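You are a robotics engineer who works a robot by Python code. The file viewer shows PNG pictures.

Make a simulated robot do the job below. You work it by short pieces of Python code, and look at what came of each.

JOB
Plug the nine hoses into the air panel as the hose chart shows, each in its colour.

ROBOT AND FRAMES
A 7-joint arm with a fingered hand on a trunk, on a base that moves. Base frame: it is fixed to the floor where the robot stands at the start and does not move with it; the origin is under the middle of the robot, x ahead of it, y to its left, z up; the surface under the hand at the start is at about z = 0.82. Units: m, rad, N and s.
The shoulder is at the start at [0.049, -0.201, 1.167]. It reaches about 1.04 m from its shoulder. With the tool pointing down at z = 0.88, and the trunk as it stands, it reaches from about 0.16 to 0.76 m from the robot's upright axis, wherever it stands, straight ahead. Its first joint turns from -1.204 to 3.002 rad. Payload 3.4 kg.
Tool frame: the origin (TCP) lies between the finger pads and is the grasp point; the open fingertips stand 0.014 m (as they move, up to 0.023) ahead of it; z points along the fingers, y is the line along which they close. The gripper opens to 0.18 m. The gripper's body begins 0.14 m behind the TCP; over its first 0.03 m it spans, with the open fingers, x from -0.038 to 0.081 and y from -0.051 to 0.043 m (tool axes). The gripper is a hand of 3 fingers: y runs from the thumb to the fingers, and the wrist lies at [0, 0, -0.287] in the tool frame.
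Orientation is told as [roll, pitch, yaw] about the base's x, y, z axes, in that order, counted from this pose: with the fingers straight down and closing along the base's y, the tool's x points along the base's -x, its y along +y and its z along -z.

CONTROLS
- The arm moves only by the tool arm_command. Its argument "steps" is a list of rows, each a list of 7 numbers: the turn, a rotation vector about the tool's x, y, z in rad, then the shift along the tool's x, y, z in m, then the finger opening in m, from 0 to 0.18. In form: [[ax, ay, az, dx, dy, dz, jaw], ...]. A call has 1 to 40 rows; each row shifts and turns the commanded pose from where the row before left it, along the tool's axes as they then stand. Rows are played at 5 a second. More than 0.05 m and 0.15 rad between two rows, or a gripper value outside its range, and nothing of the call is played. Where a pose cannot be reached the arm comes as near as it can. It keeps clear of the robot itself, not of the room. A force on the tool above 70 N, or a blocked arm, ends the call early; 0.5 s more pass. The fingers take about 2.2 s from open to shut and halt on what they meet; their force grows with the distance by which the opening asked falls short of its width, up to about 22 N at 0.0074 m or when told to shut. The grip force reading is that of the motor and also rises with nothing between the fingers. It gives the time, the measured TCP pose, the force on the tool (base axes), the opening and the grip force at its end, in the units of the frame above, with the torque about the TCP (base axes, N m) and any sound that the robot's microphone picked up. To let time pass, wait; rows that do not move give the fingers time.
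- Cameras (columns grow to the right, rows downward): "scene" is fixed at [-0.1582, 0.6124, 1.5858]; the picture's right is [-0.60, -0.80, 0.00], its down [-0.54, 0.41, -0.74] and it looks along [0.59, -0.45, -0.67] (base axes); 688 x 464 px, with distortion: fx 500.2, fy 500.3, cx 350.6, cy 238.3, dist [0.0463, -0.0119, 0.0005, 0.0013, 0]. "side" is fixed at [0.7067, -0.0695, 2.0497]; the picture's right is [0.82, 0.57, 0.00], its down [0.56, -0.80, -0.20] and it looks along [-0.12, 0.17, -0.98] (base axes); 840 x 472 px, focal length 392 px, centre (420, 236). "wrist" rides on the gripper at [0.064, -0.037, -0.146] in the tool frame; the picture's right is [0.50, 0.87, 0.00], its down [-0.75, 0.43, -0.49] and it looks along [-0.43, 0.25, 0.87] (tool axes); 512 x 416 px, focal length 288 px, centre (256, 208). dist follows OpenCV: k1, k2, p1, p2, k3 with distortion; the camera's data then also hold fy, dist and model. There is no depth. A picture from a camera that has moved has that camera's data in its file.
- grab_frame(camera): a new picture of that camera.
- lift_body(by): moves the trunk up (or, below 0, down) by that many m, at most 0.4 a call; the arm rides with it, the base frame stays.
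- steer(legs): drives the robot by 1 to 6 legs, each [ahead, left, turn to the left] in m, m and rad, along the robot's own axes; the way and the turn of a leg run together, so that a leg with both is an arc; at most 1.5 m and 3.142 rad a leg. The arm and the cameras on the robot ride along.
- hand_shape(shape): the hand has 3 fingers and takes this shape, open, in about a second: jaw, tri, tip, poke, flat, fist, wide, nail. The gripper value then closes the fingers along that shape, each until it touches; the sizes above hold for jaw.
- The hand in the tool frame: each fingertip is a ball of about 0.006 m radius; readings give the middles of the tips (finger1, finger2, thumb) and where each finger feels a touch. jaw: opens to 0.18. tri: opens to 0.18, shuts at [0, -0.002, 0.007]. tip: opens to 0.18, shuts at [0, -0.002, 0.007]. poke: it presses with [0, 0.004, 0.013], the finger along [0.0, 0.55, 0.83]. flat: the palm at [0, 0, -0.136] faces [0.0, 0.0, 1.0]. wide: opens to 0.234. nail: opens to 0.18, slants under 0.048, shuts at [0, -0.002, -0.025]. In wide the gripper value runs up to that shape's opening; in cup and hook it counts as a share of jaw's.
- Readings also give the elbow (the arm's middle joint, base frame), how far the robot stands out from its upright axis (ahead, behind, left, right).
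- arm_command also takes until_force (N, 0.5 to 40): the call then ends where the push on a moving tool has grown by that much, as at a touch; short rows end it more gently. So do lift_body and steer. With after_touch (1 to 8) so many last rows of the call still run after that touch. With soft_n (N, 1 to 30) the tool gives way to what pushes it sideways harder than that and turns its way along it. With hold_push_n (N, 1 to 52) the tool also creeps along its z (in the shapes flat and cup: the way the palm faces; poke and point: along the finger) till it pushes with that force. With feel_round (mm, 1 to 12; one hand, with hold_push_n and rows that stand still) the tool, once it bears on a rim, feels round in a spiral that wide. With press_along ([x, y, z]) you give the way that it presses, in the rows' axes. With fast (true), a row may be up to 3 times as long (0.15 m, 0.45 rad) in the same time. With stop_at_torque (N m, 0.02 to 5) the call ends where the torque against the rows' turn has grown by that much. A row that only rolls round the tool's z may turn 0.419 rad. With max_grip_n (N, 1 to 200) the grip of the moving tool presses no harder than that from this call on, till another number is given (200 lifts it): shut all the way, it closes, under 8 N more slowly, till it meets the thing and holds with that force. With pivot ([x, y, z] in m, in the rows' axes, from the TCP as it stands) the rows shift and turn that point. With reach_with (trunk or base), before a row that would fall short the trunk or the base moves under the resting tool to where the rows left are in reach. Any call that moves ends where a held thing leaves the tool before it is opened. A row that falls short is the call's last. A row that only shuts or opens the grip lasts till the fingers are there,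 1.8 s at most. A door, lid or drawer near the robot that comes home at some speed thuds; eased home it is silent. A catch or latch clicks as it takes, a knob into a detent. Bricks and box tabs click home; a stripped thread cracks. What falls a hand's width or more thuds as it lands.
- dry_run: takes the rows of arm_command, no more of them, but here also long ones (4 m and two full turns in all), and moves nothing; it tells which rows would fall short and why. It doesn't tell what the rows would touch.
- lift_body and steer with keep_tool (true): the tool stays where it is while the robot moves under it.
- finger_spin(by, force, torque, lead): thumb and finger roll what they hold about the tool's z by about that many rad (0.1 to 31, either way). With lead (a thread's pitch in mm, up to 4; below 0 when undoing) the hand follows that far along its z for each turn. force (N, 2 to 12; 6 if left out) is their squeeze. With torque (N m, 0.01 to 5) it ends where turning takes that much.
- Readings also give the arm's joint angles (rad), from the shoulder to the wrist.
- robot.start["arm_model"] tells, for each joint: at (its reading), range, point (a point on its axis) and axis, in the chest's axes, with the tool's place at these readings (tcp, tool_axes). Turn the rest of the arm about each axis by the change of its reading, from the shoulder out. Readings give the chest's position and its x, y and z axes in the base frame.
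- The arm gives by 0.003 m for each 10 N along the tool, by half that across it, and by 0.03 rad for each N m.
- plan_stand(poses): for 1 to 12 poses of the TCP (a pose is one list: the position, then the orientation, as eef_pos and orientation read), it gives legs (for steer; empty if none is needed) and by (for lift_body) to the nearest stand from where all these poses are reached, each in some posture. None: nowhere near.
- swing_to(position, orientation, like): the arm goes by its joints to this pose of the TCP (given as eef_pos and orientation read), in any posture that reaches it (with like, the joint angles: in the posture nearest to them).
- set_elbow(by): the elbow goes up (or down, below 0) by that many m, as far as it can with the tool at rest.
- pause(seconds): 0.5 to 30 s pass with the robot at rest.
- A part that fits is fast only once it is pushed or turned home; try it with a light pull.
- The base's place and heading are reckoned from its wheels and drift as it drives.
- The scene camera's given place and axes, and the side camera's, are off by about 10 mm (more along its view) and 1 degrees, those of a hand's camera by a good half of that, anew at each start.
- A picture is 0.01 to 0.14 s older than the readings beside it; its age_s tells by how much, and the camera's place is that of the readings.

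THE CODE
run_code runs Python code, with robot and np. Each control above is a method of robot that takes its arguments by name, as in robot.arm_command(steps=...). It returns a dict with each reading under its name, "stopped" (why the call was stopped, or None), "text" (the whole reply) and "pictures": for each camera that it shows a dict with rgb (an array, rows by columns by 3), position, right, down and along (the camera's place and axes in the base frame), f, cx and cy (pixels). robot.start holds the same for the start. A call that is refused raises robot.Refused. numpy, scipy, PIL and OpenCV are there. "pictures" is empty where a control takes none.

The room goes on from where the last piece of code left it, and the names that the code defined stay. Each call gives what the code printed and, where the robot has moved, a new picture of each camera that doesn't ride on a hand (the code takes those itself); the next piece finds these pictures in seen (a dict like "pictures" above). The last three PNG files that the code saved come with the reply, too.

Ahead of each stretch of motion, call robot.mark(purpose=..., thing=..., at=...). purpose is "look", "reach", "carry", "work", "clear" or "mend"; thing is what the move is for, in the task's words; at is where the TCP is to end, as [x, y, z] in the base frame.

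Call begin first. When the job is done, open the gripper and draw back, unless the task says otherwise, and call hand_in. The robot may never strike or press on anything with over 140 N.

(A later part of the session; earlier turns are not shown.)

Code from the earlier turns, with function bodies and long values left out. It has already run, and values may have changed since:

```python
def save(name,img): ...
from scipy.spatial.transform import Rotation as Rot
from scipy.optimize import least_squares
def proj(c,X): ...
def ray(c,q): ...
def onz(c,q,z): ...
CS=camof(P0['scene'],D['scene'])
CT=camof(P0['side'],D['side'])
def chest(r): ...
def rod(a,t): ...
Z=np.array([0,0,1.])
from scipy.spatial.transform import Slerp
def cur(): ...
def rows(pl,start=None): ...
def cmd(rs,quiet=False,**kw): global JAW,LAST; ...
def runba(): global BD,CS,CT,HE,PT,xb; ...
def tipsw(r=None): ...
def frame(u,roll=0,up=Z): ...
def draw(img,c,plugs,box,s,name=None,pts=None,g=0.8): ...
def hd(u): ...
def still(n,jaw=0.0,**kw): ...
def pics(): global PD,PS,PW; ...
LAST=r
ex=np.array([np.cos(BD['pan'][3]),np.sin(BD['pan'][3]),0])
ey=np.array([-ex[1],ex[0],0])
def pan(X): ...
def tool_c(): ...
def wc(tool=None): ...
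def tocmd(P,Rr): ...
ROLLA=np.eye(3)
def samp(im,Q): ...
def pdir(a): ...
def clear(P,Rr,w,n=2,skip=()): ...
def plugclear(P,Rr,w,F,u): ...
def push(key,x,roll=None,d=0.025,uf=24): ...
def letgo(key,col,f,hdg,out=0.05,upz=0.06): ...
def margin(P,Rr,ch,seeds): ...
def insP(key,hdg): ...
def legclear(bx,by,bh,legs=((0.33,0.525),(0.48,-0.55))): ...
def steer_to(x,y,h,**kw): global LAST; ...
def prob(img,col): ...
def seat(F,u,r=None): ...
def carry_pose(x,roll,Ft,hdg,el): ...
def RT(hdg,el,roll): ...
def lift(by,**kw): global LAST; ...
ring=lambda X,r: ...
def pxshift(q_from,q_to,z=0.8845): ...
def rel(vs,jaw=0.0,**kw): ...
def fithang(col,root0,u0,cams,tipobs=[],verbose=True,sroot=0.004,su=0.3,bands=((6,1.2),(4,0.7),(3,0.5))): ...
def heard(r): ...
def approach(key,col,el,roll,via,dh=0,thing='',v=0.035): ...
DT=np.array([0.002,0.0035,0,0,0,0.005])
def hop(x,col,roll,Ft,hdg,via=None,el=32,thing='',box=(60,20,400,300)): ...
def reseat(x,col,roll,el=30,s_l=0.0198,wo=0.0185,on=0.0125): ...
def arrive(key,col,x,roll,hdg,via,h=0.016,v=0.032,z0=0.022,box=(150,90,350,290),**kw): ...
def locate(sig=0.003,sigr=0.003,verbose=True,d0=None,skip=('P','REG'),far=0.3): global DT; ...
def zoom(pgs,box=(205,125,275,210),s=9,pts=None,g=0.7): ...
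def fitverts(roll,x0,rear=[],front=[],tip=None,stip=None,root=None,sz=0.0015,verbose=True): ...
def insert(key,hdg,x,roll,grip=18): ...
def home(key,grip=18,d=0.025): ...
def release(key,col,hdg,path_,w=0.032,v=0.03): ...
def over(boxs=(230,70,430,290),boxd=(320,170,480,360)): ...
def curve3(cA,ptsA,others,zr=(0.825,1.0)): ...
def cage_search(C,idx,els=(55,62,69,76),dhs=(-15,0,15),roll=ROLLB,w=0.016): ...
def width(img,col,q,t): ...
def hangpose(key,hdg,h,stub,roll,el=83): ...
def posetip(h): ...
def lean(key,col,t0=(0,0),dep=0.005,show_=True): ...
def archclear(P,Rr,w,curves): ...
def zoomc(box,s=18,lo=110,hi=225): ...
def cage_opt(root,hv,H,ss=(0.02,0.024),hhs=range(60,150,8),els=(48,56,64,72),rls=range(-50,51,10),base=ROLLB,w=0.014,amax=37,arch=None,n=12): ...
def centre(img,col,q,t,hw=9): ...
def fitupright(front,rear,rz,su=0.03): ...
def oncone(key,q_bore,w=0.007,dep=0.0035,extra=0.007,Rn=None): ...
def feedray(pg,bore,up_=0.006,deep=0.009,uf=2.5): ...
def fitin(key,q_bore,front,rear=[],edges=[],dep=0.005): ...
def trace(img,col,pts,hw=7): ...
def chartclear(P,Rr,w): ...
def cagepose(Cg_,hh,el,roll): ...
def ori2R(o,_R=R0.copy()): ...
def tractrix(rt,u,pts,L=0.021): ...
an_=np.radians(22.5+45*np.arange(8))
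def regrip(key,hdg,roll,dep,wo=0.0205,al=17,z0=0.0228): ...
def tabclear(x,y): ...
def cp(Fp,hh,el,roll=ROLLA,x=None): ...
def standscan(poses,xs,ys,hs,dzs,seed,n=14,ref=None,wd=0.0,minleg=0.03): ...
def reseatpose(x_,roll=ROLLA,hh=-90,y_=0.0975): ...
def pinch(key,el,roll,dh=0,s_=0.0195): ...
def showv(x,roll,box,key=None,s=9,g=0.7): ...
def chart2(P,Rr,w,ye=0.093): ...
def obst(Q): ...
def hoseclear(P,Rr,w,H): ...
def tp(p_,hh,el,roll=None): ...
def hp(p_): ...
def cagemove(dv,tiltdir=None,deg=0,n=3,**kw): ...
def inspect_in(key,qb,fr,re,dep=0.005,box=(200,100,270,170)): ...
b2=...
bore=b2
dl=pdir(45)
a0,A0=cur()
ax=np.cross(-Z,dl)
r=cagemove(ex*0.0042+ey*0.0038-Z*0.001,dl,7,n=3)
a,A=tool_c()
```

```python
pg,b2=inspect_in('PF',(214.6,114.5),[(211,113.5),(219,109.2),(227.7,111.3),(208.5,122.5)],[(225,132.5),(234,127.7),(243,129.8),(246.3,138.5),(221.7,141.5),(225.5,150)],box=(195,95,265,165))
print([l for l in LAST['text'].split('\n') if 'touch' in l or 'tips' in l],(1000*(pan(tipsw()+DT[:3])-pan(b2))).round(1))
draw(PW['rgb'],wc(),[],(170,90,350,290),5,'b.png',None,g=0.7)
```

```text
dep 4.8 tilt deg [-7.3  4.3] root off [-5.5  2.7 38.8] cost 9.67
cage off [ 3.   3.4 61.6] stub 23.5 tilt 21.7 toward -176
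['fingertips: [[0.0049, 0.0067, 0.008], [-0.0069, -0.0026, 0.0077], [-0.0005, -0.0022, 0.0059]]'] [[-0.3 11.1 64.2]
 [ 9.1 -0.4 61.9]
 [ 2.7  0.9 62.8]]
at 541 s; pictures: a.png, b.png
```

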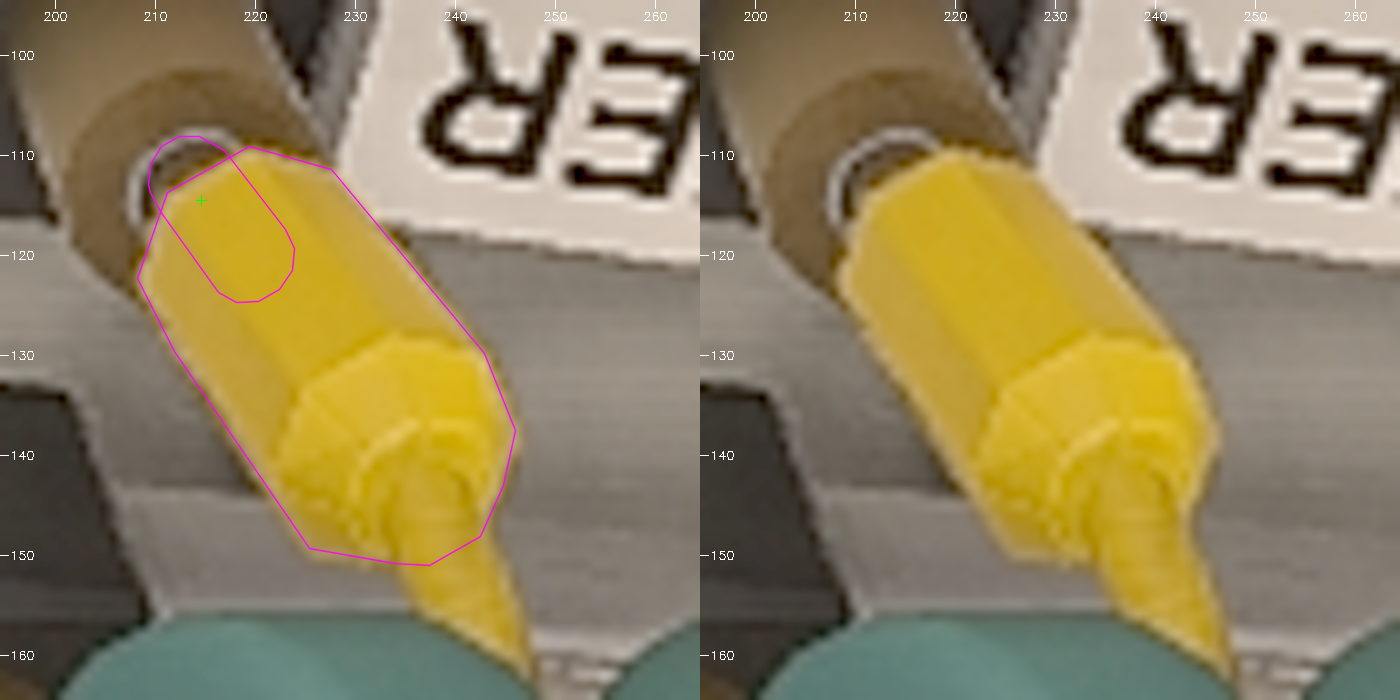

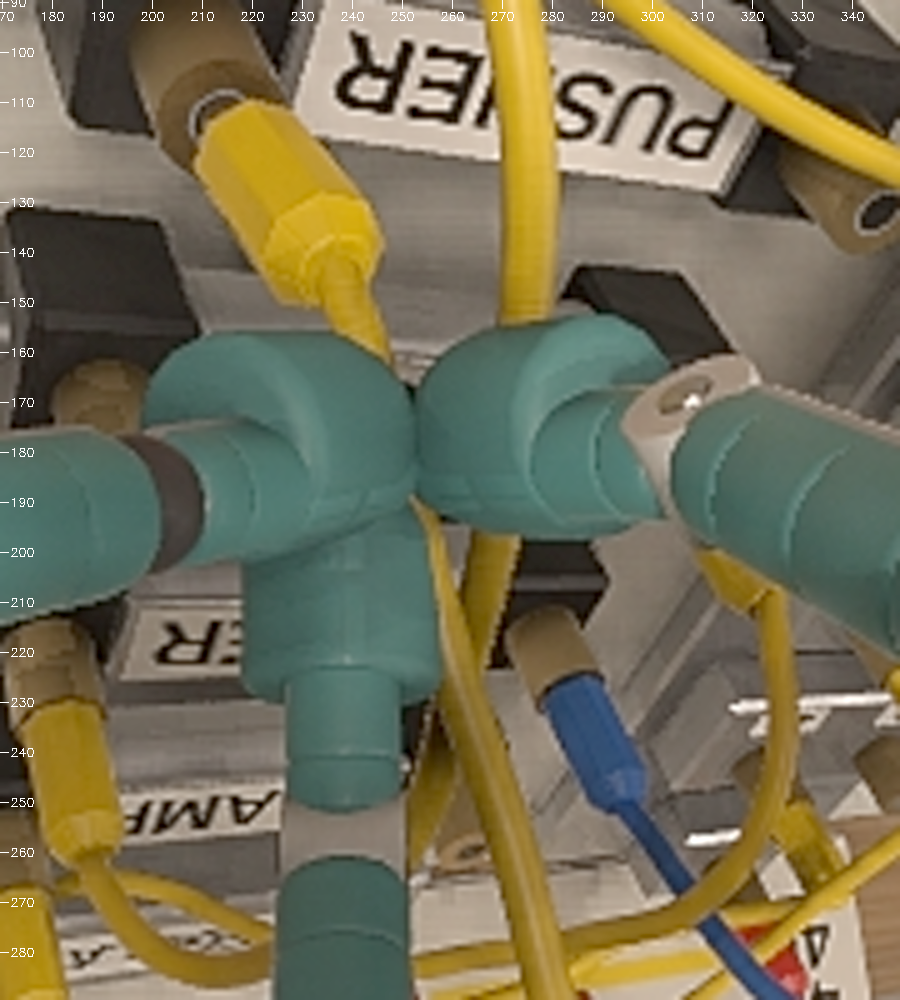

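```python
draw(PD['rgb'],CT,[],(300,265,400,330),12,'a.png',[PT['PF'],PT['SF']],g=0.7)
save('b.png',draw(PW['rgb'],wc(),[],(100,0,512,416),3,None,None))
c=wc()
for q in [(272.5,100),(275.5,125),(275.5,148),(268.5,200),(264,225),(254,255)]:
    print(q,[(1000*(pan(c['t']+ray(c,q)*t_)-pan(b2))).round(0).tolist() for t_ in (0.165,0.18,0.2,0.22)])
print('own');
for q in [(239,150),(245,160),(255,198),(261,225),(269,250),(278,285)]:
    print(q,[(1000*(pan(c['t']+ray(c,q)*t_)-pan(b2))).round(0).tolist() for t_ in (0.165,0.175,0.185,0.2)])
```

```text
(272.5, 100) [[-37.0, 13.0, 41.0], [-31.0, 21.0, 30.0], [-24.0, 30.0, 14.0], [-16.0, 40.0, -2.0]]
(275.5, 125) [[-26.0, 17.0, 49.0], [-20.0, 24.0, 38.0], [-11.0, 34.0, 23.0], [-3.0, 44.0, 8.0]]
(275.5, 148) [[-16.0, 18.0, 56.0], [-9.0, 26.0, 45.0], [1.0, 36.0, 31.0], [11.0, 46.0, 17.0]]
(268.5, 200) [[7.0, 16.0, 74.0], [16.0, 23.0, 65.0], [29.0, 33.0, 53.0], [41.0, 43.0, 42.0]]
(264, 225) [[17.0, 13.0, 84.0], [27.0, 20.0, 76.0], [41.0, 30.0, 65.0], [55.0, 40.0, 55.0]]
(254, 255) [[29.0, 7.0, 96.0], [40.0, 13.0, 89.0], [56.0, 22.0, 80.0], [71.0, 31.0, 70.0]]
own
(239, 150) [[-9.0, -0.0, 50.0], [-3.0, 4.0, 43.0], [2.0, 8.0, 35.0], [10.0, 14.0, 24.0]]
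(245, 160) [[-5.0, 3.0, 55.0], [0.0, 7.0, 47.0], [6.0, 12.0, 40.0], [14.0, 18.0, 30.0]]
(255, 198) [[9.0, 9.0, 71.0], [15.0, 13.0, 65.0], [21.0, 18.0, 59.0], [31.0, 25.0, 49.0]]
(261, 225) [[18.0, 12.0, 84.0], [25.0, 16.0, 78.0], [32.0, 21.0, 73.0], [42.0, 28.0, 65.0]]
(269, 250) [[24.0, 15.0, 96.0], [32.0, 19.0, 92.0], [39.0, 24.0, 87.0], [50.0, 32.0, 80.0]]
(278, 285) [[33.0, 17.0, 114.0], [41.0, 22.0, 111.0], [48.0, 27.0, 107.0], [60.0, 34.0, 102.0]]
at 541 s; pictures: a.png, b.png
```

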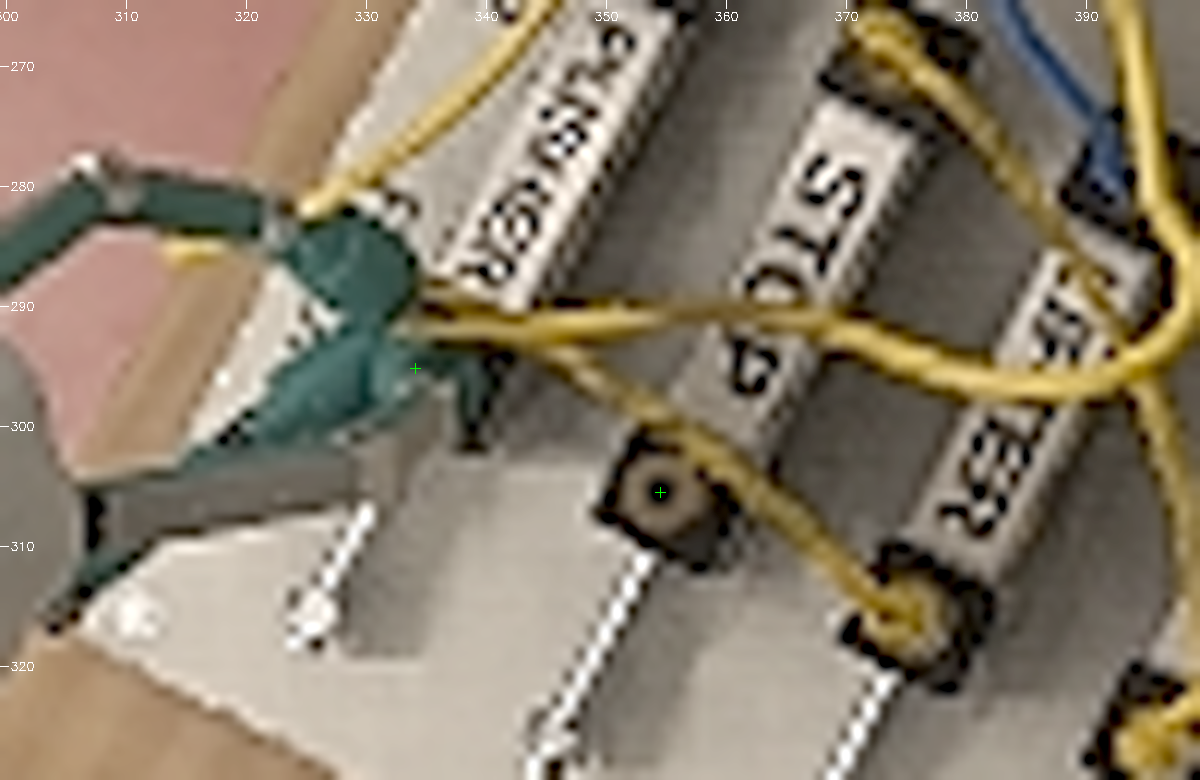

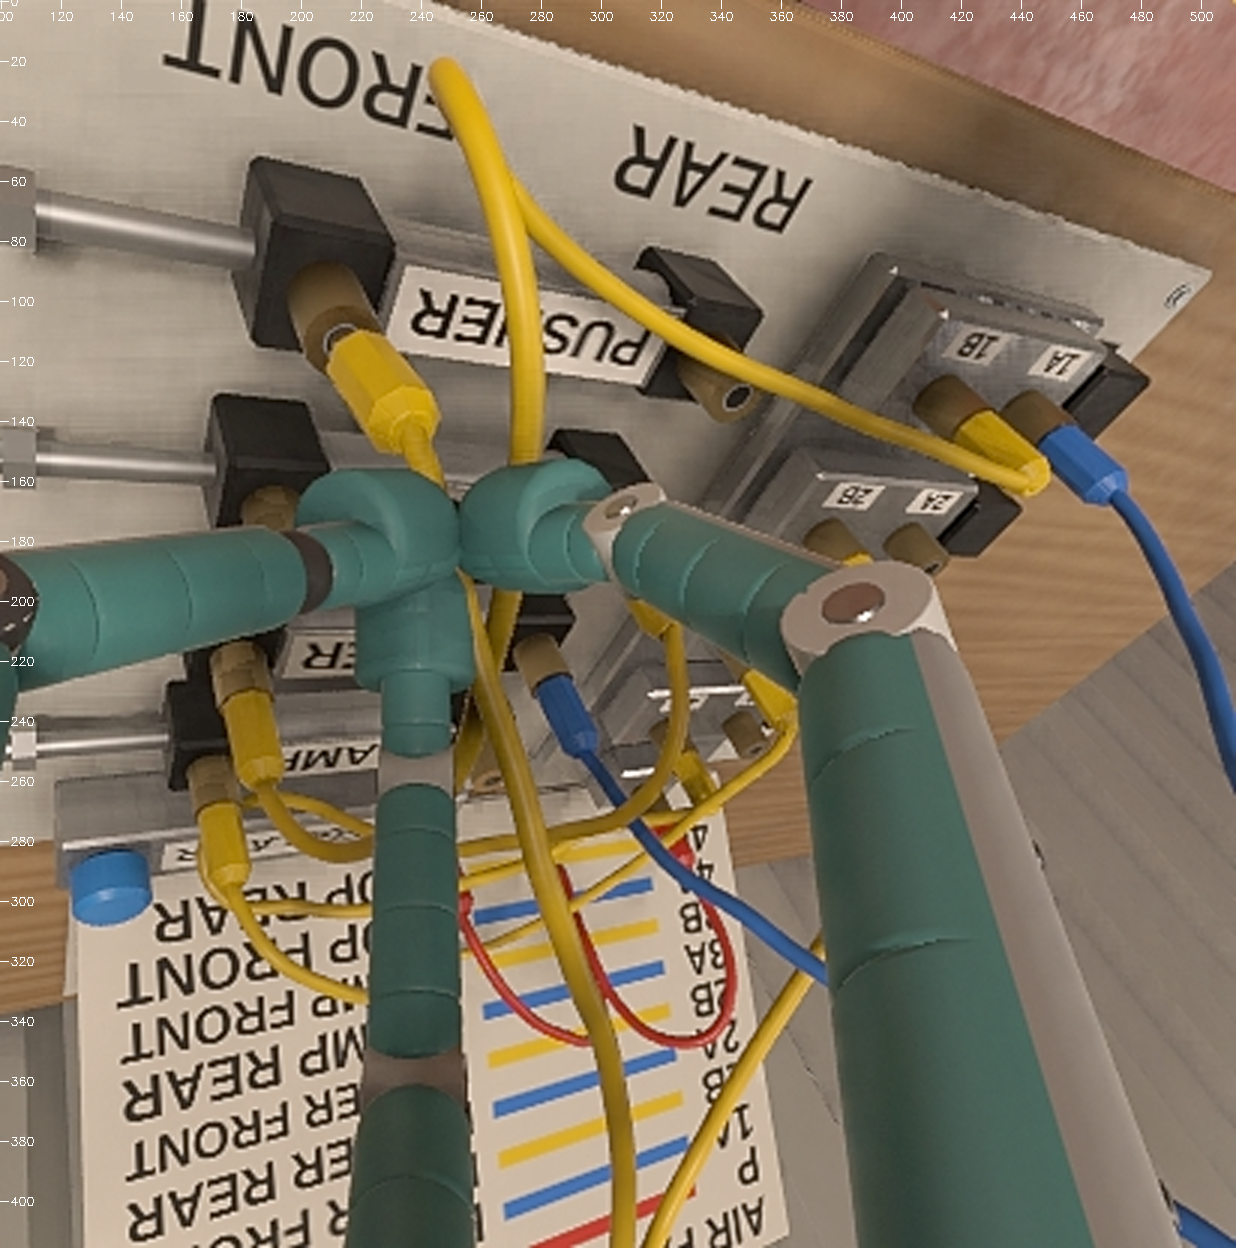

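```python
bore=b2;a0,A0=cur()
th_az=hd(A0@np.array([0,-1.,0]))-hd(ex);print('thumb azimuth',th_az)
tz=-122;Rf=RT(tz,90+14,ROLLA)
def cg_pose(off,R_): 
    P_,R2_=tocmd(bore+(ex*off[0]+ey*off[1]+Z*off[2])*1e-3-R_[:,2]*0.007,R_);return P_,R2_
sl=Slerp([0,1],Rot.from_matrix([tool_c()[1],Rf]));Rs=lambda t_:sl([t_]).as_matrix()[0]
pl=[(*cg_pose((1,3,59),Rs(0.2)),0.013),(*cg_pose((-2,2.5,53),Rs(0.45)),0.017),(*cg_pose((-4.8,2.5,44),Rs(0.75)),0.0205),(*cg_pose((-4.5,2,34),Rs(0.95)),0.0205),(*cg_pose((-3.3,1.5,27.5),Rf),0.0205)]
OWN=np.array([bore+(ex*o_[0]+ey*o_[1]+Z*o_[2])*1e-3 for o_ in [(-5,3,39),(3,8,50),(15,13,65),(30,19,80),(48,27,107)]])
LP=np.array([bore+(ex*o_[0]+ey*o_[1]+Z*o_[2])*1e-3 for o_ in [(-31,19,32),(-20,22,41),(-9,23,49),(16,23,65),(40,24,74)]])
for P_,R_,j in pl:
    Pt,Rt=P_+DT[:3],Rot.from_rotvec(DT[3:]).as_matrix()@R_;print(plugclear(Pt,Rt,j,pg[0],pg[1]),hoseclear(Pt,Rt,j,OWN),hoseclear(Pt,Rt,j,LP))
print(robot.dry_run(steps=rows(pl))['text'][:60],np.degrees(np.linalg.norm(Rot.from_matrix(A0.T@Rf).as_rotvec())))
```

```text
thumb azimuth -102.0
[-1.4 12.2  3.9] [ 6.2 -2.   7.3] [ 5.2  9.  22. ]
[ 1.3 10.6  4.5] [ 6.8 -1.7  6.8] [ 2.2 10.7 24.2]
[5.5 7.7 3.1] [7.4 1.2 6.9] [-2.4 14.3 25.2]
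[2.6 3.2 2.4] [6.3 6.6 9.7] [-6.6 18.8 26.1]
[1.6 3.5 2.2] [ 8.  11.3 13.4] [-8.6 21.6 28.3]
every row is in reach
fingertips at the last pose, as now be 22.59403118080513
at 541 s; pictures: scene, side
```

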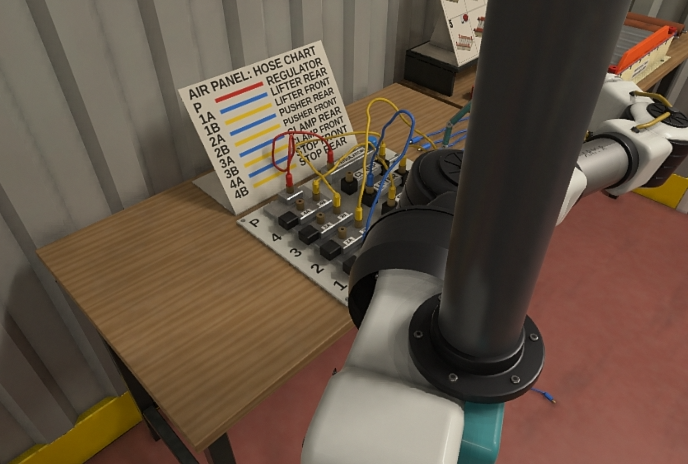

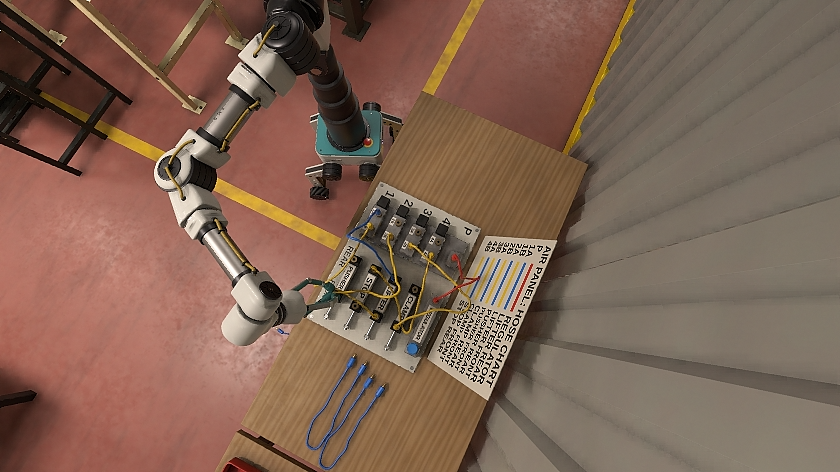

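```python
robot.mark(purpose='mend',thing='yellow plug standing in PUSHER FRONT: grip its body after the hose slipped from the fingers',at=[float(v) for v in pl[-1][0]])
pl=[(*cg_pose((1,1,59.5),Rs(0.25)),0.013),(*cg_pose((-2,0.5,53),Rs(0.5)),0.018),(*cg_pose((-4.8,1.8,44),Rs(0.8)),0.0215),(*cg_pose((-4.5,2,34),Rs(0.95)),0.0215),(*cg_pose((-3.3,1.5,27.5),Rf),0.0215)]
r=cmd(rows(pl),quiet=True,max_grip_n=6);print(r['contact_force'],r['stopped'],heard(r),r['fingertips'],[l for l in r['text'].split('\n') if 'touch' in l])
pics();draw(PW['rgb'],wc(),[],(190,110,330,260),6,'a.png',[bore,bore+Z*0.01,bore+Z*0.039],g=0.7)
```

```text
[-1.1, 0.1, 0.0] None [] [[0.0161, 0.0092, 0.0068], [-0.015, 0.0093, 0.0072], [0.0, -0.0173, 0.0077]] []
at 543 s; pictures: scene, side, a.png
```

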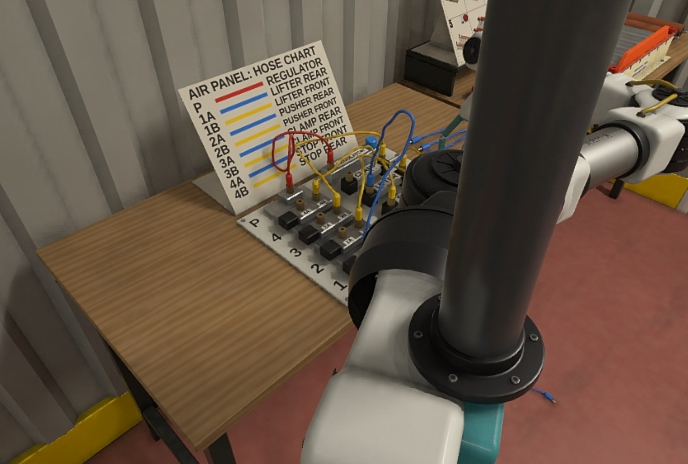

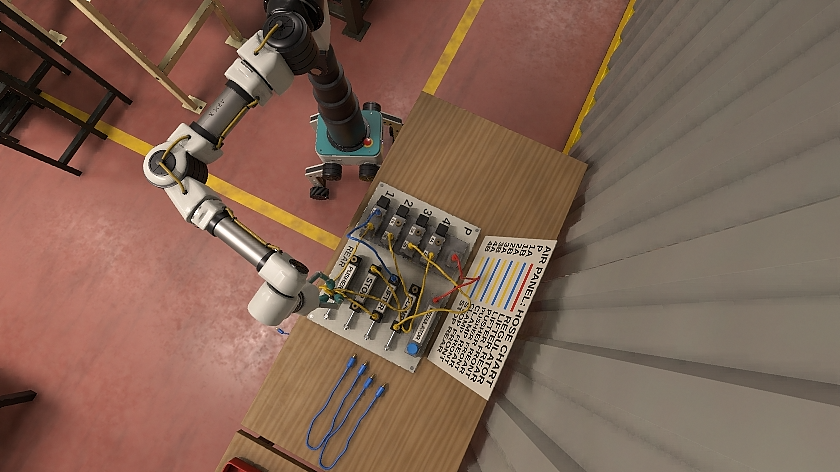

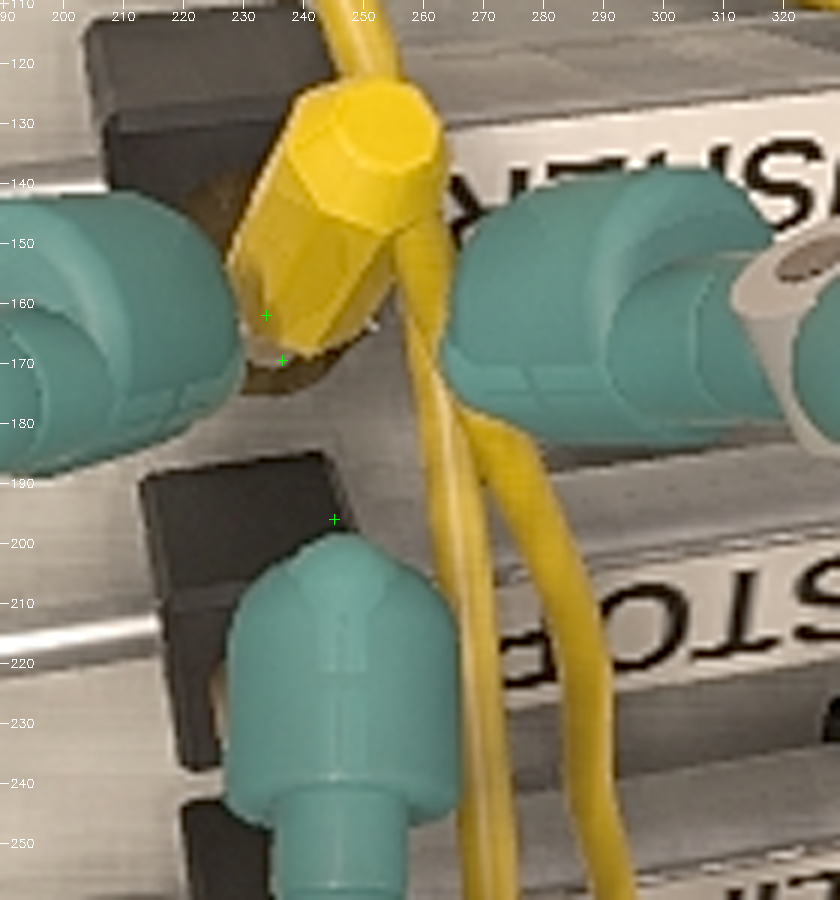

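```python
save('a.png',draw(PW['rgb'],wc(),[],(100,0,512,416),3,None,None))
draw(PW['rgb'],wc(),[],(215,105,285,190),13,'b.png',[bore],g=0.6)
save('c.png',np.hstack([draw(PS['rgb'],CS,[],(330,80,480,240),5),draw(PD['rgb'],CT,[],(290,190,440,350),5)]))
```

```text
at 543 s; pictures: a.png, b.png, c.png
```

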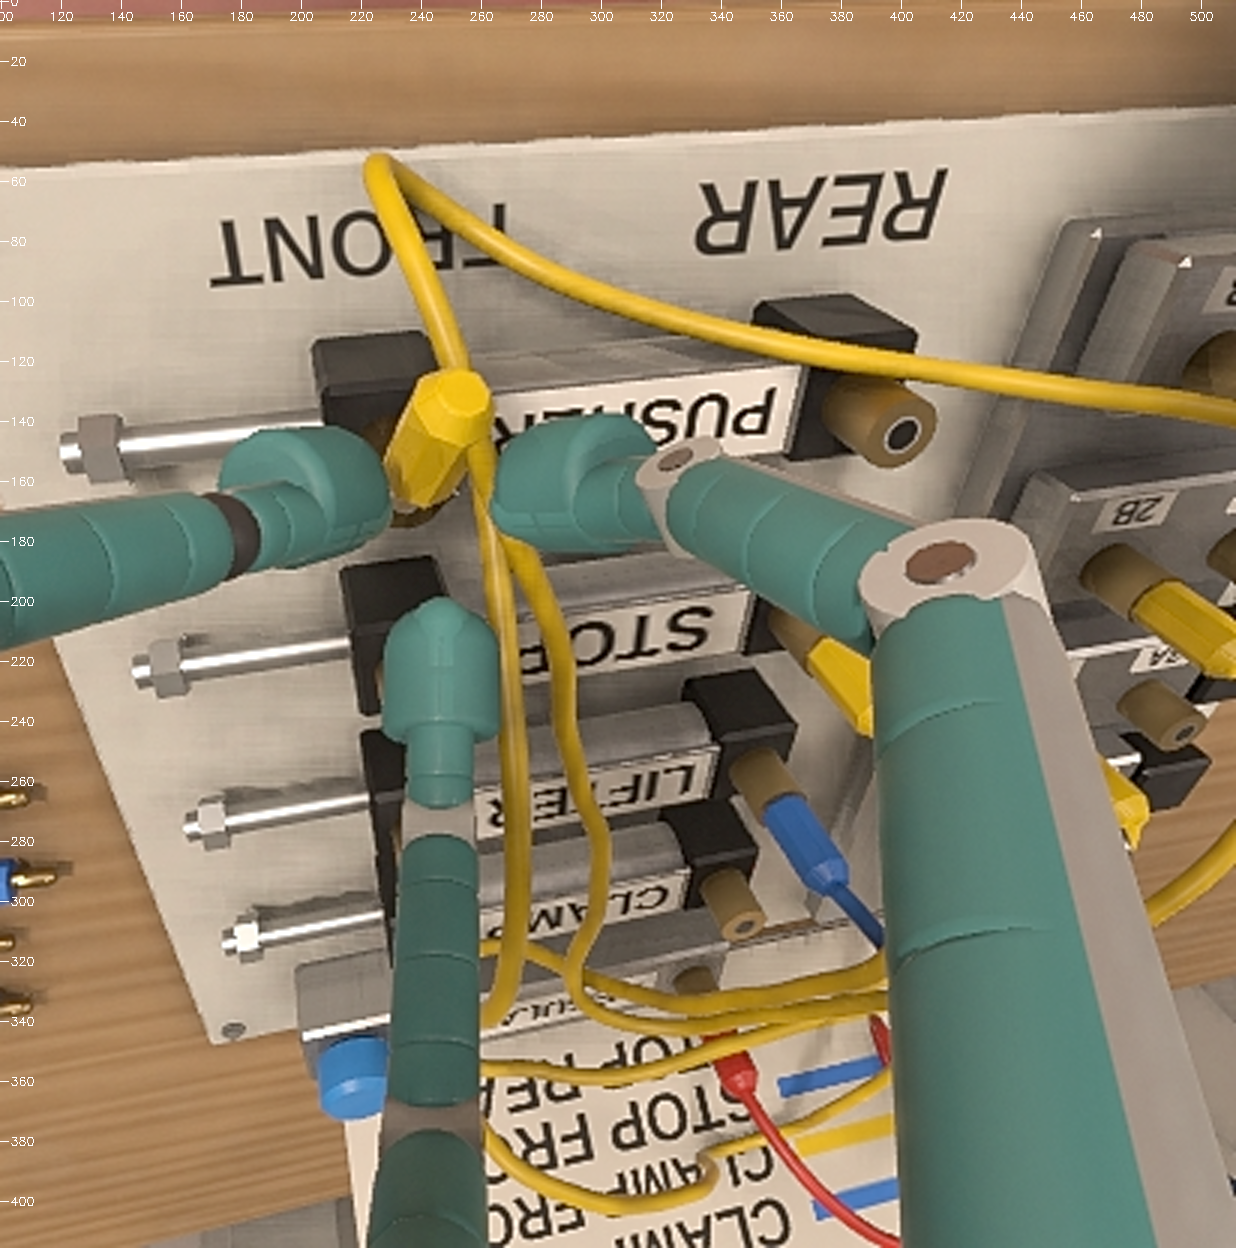

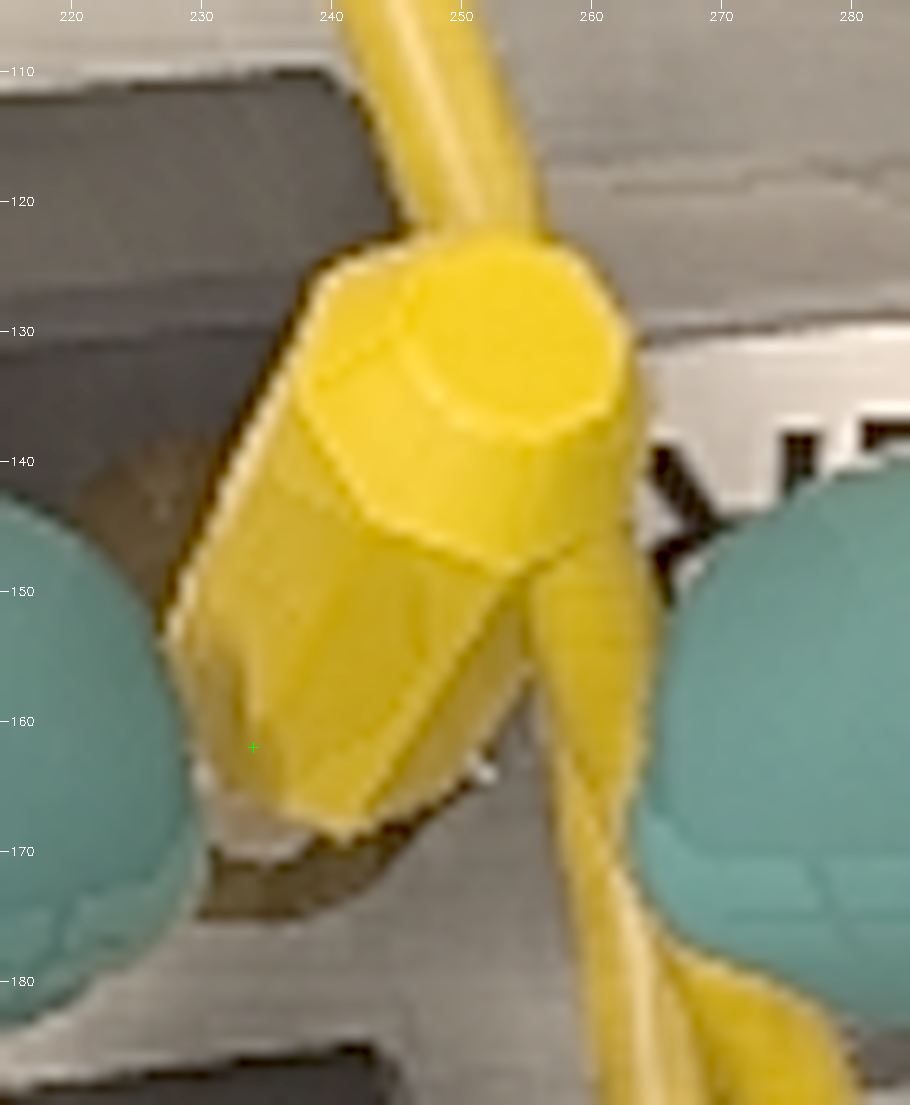

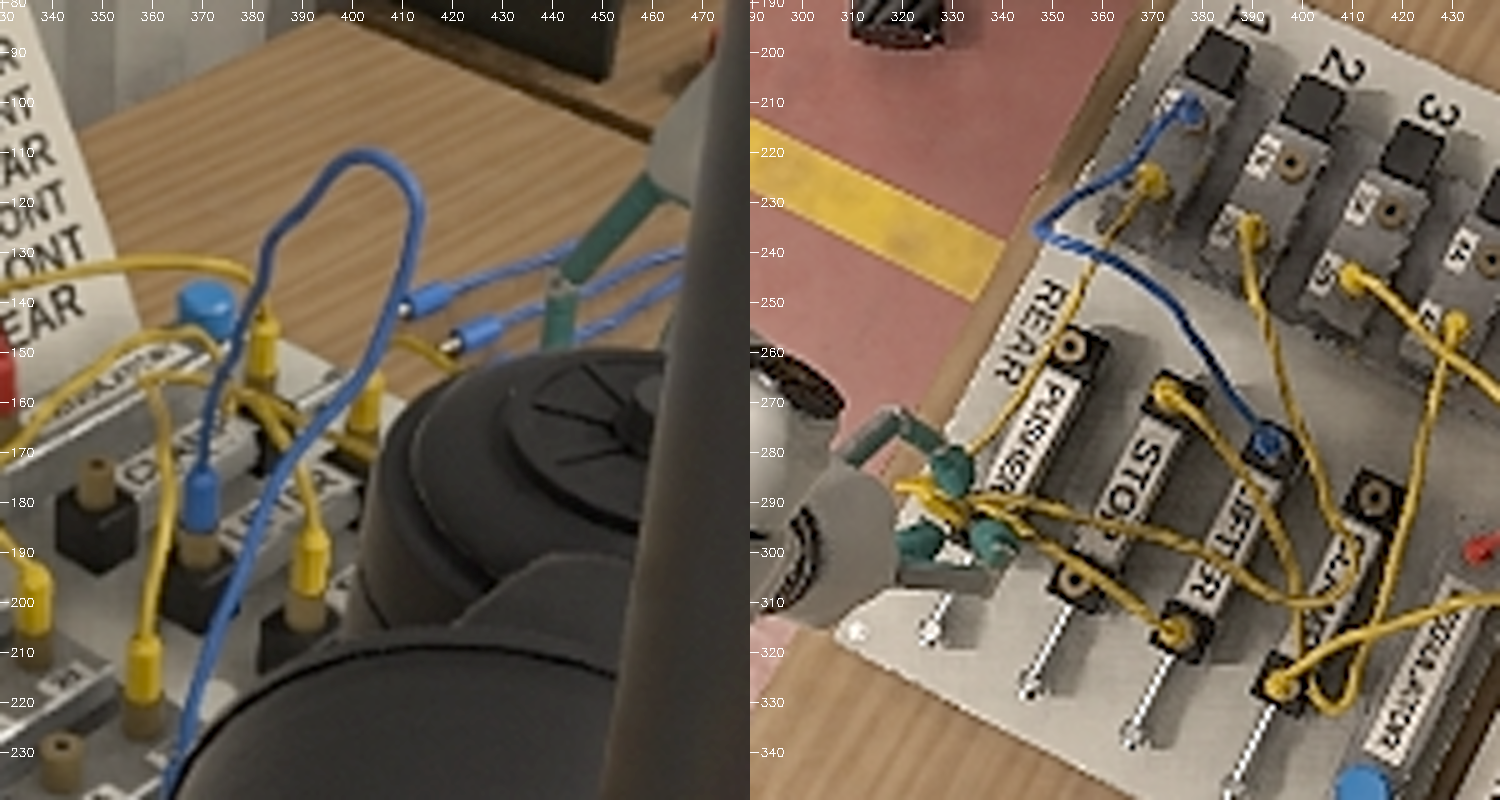

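```python
def fitfree(F0,u0,front,rear,root=None,extra=[],sF=0.01,su=0.5,Rv=0.0079):
    c=wc();upv=np.array([0,1.,0]) if abs(u0[1])<0.8 else np.array([1.,0,0]);best_=None;_,b1,b2_=frame(u0,0,upv)
    def mk(y):
        u=u0+b1*y[3]+b2_*y[4];return F0+y[:3],u/np.linalg.norm(u)
    def f(y,parts=False):
        F,u=mk(y);_,e1,e2=frame(u,y[5],upv);rg=Rv*(np.outer(np.cos(an_),e1)+np.outer(np.sin(an_),e2));o=[]
        for Q,L in ((proj(c,F+rg),front),(proj(c,F-u*0.0253+rg),rear)):
            o+=[(Q[np.linalg.norm(Q-q,axis=1).argmin()]-q)/0.5 for q in L]
        if root is not None: o.append((proj(c,F-u*0.031)-root)/0.7)
        for c_,s_,q,sg in extra: o.append((proj(c_,F+u*s_)-q)/sg)
        o+=[y[:3]/sF,y[3:5]/su];return o if parts else np.concatenate(o)
    for sp in (-0.3,-0.1,0.1,0.3):
        s=least_squares(f,np.r_[0,0,0,0,0,sp],x_scale=[.001,.001,.001,.03,.03,.1],loss='soft_l1')
        if best_ is None or s.cost<best_.cost: best_=s
    F,u=mk(best_.x);print('cost',round(best_.cost,2),[o.round(1).tolist() for o in f(best_.x,True)[:-2]]);return (F,u,best_.x[5],upv)
u0=-(pdir(160)*np.sin(0.8)+Z*np.cos(0.8))
pg=fitfree(bore-u0*0.013,u0,[(227.5,152),(241.5,169),(251.5,163.5)],[(239,126),(237.3,134),(242.7,144.5),(254,148.8)],root=np.array([254,130.3]))
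rb=lambda X:(1000*(pan(X)-pan(bore))).round(1)
print('tip',rb(pg[0]+pg[1]*0.015),'F',rb(pg[0]),'root',rb(pg[0]-pg[1]*0.031),'tilt',np.degrees(np.arccos(-pg[1][2])),'toward',hd(-pg[1])-hd(ex),'tips',rb(tipsw()+DT[:3]))
zoom([pg],box=(210,105,290,190),s=8,pts=[bore],g=0.6)
save('b.png',np.hstack([draw(PD['rgb'],CT,[pg],(310,275,355,310),15,None,[bore]),draw(PD['rgb'],CT,[],(310,275,355,310),15,None)]))
```

```text
cost 14.41 [[0.2, 6.3], [0.9, -3.4], [-2.2, 0.1], [2.0, -1.9], [-0.6, 1.4], [-0.1, 0.4], [-0.9, 0.1], [0.9, -1.1]]
tip [ 2.2  0.6 -0.4] F [-9.2  3.   9. ] root [-32.7   7.9  28.6] tilt 50.93686074855501 toward 168.29999999999998 tips [[-11.7  18.2  30.6]
 [ 14.7   1.7  30.4]
 [-11.7 -11.9  23.3]]
at 543 s; pictures: a.png, b.png
```

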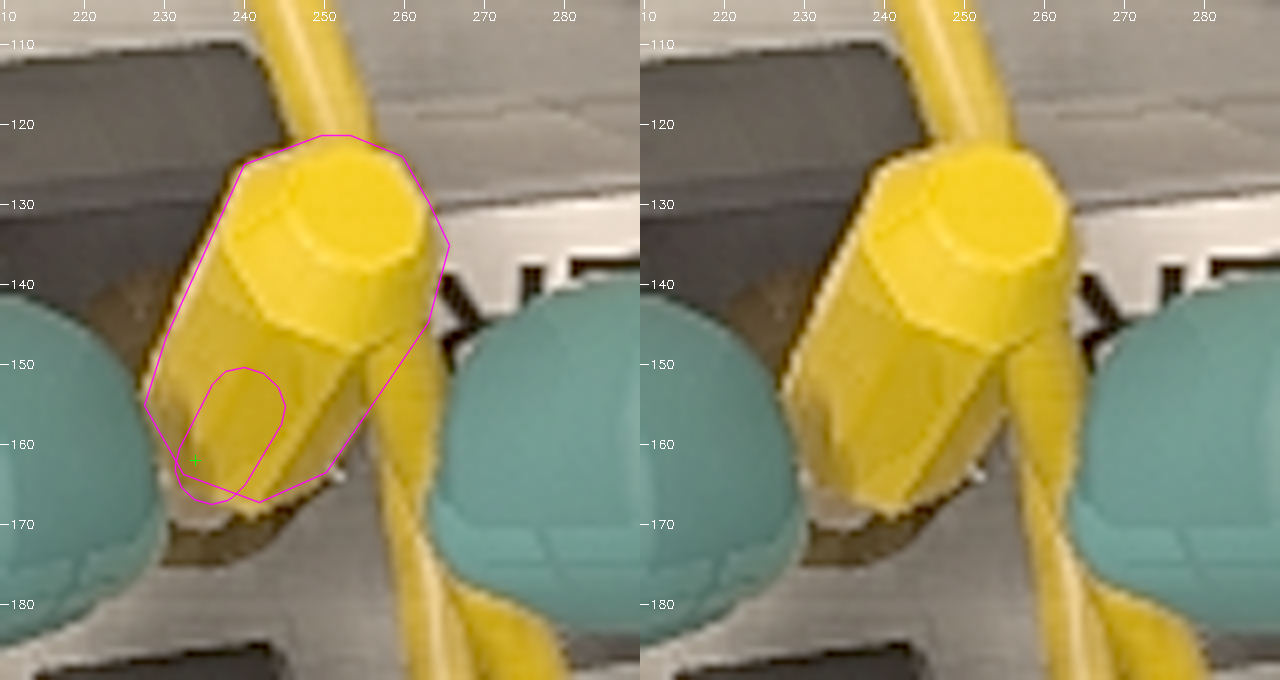

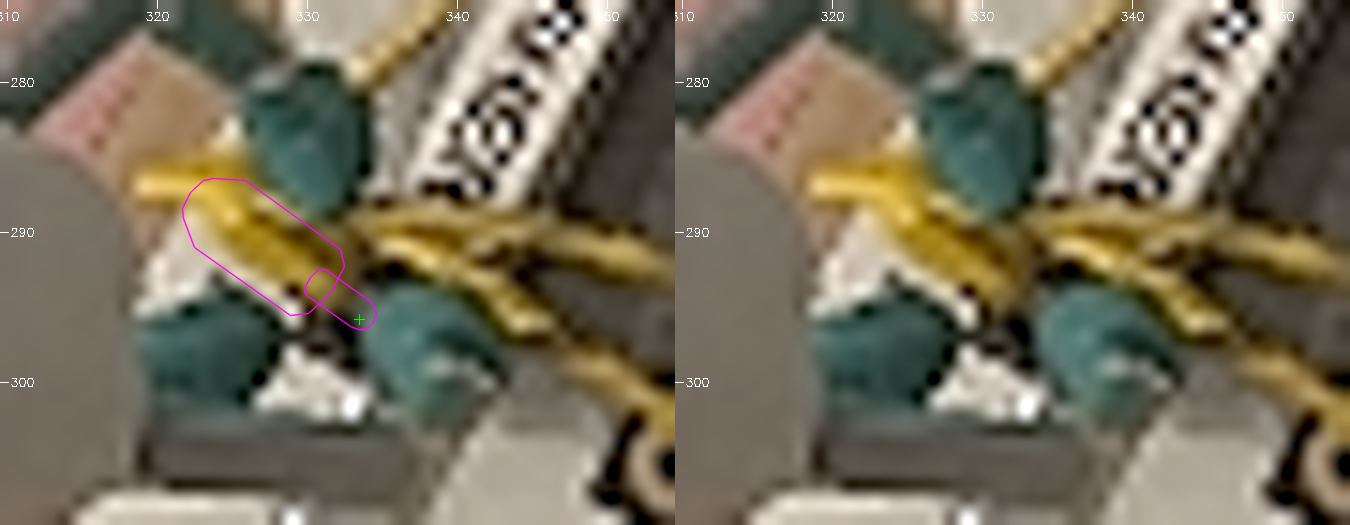

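```python
l_w=np.array([(226,56),(231,72),(238,90),(245,107),(251,120),(258,160),(262,175),(265.5,195),(268,220),(270,260),(270.5,290)])
l_d=np.array([(318.8,286.7),(322,286.5),(326,287.3),(330,288.7),(335,290.8),(340,293.3),(345,296.3),(352,300.5),(360,306),(370,313)])
L_=curve3(wc(),l_w,[(CT,l_d)],zr=(0.86,0.98));print(np.c_[rb(L_[:,:3]),L_[:,3].round(2)])
o_w=np.array([(259.5,148),(261,160),(271,182),(277,190),(284,208),(287,235),(291,262),(298,285)])
o_d=np.array([(324,288),(328,288.3),(333,289.3),(338,289.2),(345,289.6),(352,291.5),(360,293.7),(372,297),(385,303),(397,309)])
W_=curve3(wc(),o_w,[(CT,o_d)],zr=(0.86,0.98));print(np.c_[rb(W_[:,:3]),W_[:,3].round(2)])
print(LAST['contact_force'],LAST['joint angles'])
draw(PD['rgb'],CT,[pg],(308,275,368,310),18,'a.png',[bore]+list(L_[:,:3])+list(W_[:,:3]))
```

```text
[[-57.5    2.4  -24.     0.39]
 [-52.6    2.3   -6.     0.66]
 [-47.9    3.    12.     0.7 ]
 [-26.5   12.8  -24.5    0.03]
 [-24.4   13.    -6.     0.04]
 [ -1.9   14.9    4.5    0.03]
 [  3.7   15.3   14.     0.  ]
 [ 13.2   15.6   22.5    0.03]
 [ 27.    15.3   30.5    0.05]
 [ 51.4   14.1   42.     0.03]
 [ 71.4   12.6   50.5    0.06]]
[[ -9.7   16.2    3.5    0.03]
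 [ -6.7   14.8   13.5    0.66]
 [ -2.9   16.    33.     0.4 ]
 [  0.3   18.4   37.     0.01]
 [  2.8   18.6   50.5    0.01]
 [ 79.    42.2   -6.     0.02]
 [111.1   47.    -3.     0.07]
 [118.5   47.3   17.5    0.04]]
[-1.1, 0.1, 0.0] [1.681, 2.309, -1.656, 1.681, 1.742, -1.456, -1.222]
at 543 s; pictures: a.png
```

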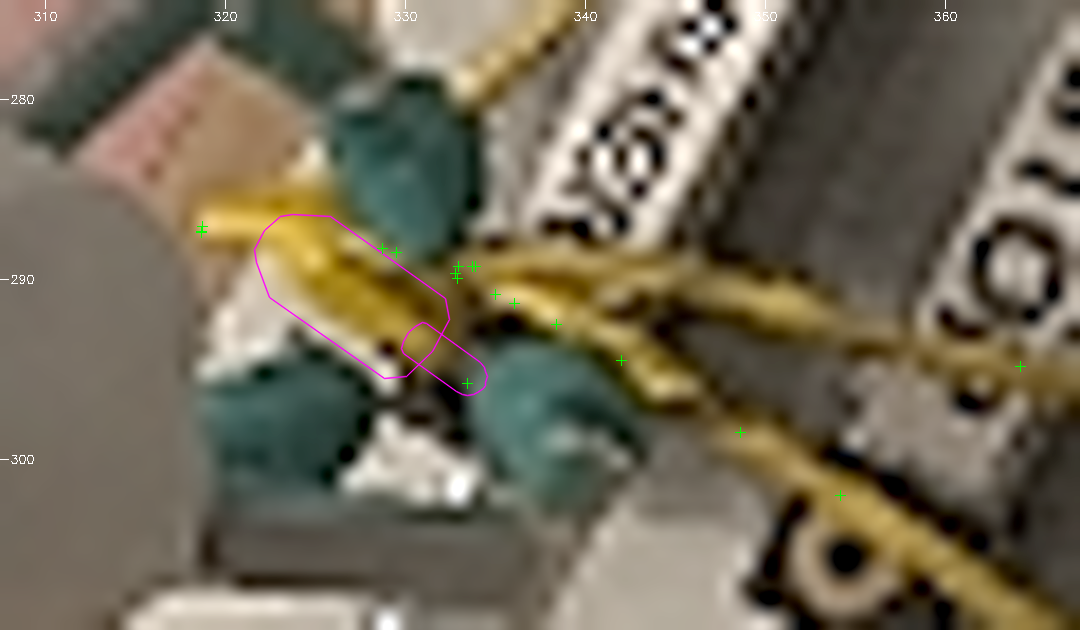

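```python
c=wc();B3=lambda o_:bore+(ex*o_[0]+ey*o_[1]+Z*o_[2])*1e-3
OWN=np.array([pg[0]-pg[1]*0.029]+[onz(c,q,0.8845+z_*1e-3) for q,z_ in (((259.5,148),24),((261,160),22),((271,182),18),((277,190),16),((284,208),11),((287,235),2))]);print(rb(OWN))
LP=np.array([onz(c,q,0.8845+z_*1e-3) for q,z_ in (((231,72),-6),((245,107),-1),((251,120),2),((258,160),10),((262,175),14),((265.5,195),22.5),((268,220),30.5),((270,260),42))]);print(rb(LP))
Fp,up_=pg[0],pg[1];a0,A0=tool_c();out=[]
for az in range(140,221,10):
  for tl in (25,30,35,40,45,50):
    zt=-(pdir(az)*np.sin(np.radians(tl))+Z*np.cos(np.radians(tl)));al=np.degrees(np.arccos(zt@up_))
    if al>22: continue
    ax=np.cross(A0[:,2],zt);Rb=rod(ax/np.linalg.norm(ax),np.arcsin(np.linalg.norm(ax)))@A0
    for rl in range(-60,61,10):
      R_=Rb@rod(Z,np.radians(rl))
      for s_ in (0.014,0.017):
        P_=Fp-up_*s_-R_[:,2]*0.007
        h1=min(hoseclear(P_,R_,0.013,OWN).min(),hoseclear(P_,R_,0.02,OWN).min()+1);h2=min(hoseclear(P_,R_,0.013,LP).min(),hoseclear(P_,R_,0.02,LP).min()+1);c1=clear(P_,R_,0.02,1)[0]
        out.append((round(min(h1,h2+2,c1[0]),1),az,tl,round(al),rl,s_,h1,h2,c1,P_,R_))
out.sort(key=lambda o:-o[0])
for o in out[:14]: print(o[:9],margin(o[9],o[10],chest(LAST),[np.array(LAST['joint angles'])])[0])
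```

```text
[[-31.2   7.6  27.3]
 [-20.   11.5  24. ]
 [-11.4  12.8  22. ]
 [  7.1  20.2  18. ]
 [ 15.2  24.9  16. ]
 [ 35.1  32.2  11. ]
 [ 71.   39.3   2. ]]
[[-52.6   2.3  -6. ]
 [-34.4   8.6  -1. ]
 [-27.5  11.4   2. ]
 [ -5.   13.7  10. ]
 [  3.7  15.3  14. ]
 [ 13.2  15.6  22.5]
 [ 27.   15.3  30.5]
 [ 51.4  14.1  42. ]]
(np.float64(2.2), 140, 45, 22, 20, 0.017, np.float64(2.2), np.float64(0.8), (16.0, 'PF', 'f1', 0)) 0.11
(np.float64(2.2), 150, 40, 17, 20, 0.014, np.float64(2.2), np.float64(0.2), (15.4, 'PF', 'f1', 0)) 0.01
(np.float64(2.1), 140, 50, 22, 20, 0.017, np.float64(2.3), np.float64(0.1), (15.0, 'PF', 'f1', 0)) 0.17
(np.float64(2.1), 170, 45, 6, 10, 0.014, np.float64(2.1), np.float64(1.7), (18.0, 'PF', 'f1', 0)) -1
(np.float64(2.1), 170, 50, 2, 10, 0.014, np.float64(2.1), np.float64(1.4), (17.5, 'PF', 'f1', 0)) -1
(np.float64(2.0), 150, 35, 20, 20, 0.014, np.float64(2.0), np.float64(0.7), (16.2, 'PF', 'f1', 0)) 0.04
(np.float64(2.0), 170, 40, 11, 10, 0.014, np.float64(2.0), np.float64(2.0), (18.5, 'PF', 'f1', 0)) -1
(np.float64(1.9), 170, 35, 16, 10, 0.014, np.float64(1.9), np.float64(2.4), (19.0, 'PF', 'f1', 0)) 0.04
(np.float64(1.8), 160, 35, 17, 10, 0.014, np.float64(1.8), np.float64(1.3), (17.8, 'PF', 'f1', 0)) 0.01
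(np.float64(1.8), 160, 40, 12, 10, 0.014, np.float64(1.8), np.float64(0.7), (17.1, 'PF', 'f1', 0)) -1
(np.float64(1.8), 160, 45, 9, 10, 0.014, np.float64(1.8), np.float64(0.2), (16.4, 'PF', 'f1', 0)) -1
(np.float64(1.8), 160, 50, 6, 10, 0.014, np.float64(1.8), np.float64(-0.2), (15.7, 'PF', 'f1', 0)) -1
(np.float64(1.8), 160, 50, 6, 10, 0.017, np.float64(1.8), np.float64(2.4), (18.4, 'PF', 'f1', 0)) -1
(np.float64(1.7), 160, 30, 22, 10, 0.014, np.float64(1.7), np.float64(1.9), (18.5, 'PF', 'f1', 0)) 0.06
at 543 s; pictures: none, as the robot has not moved
```

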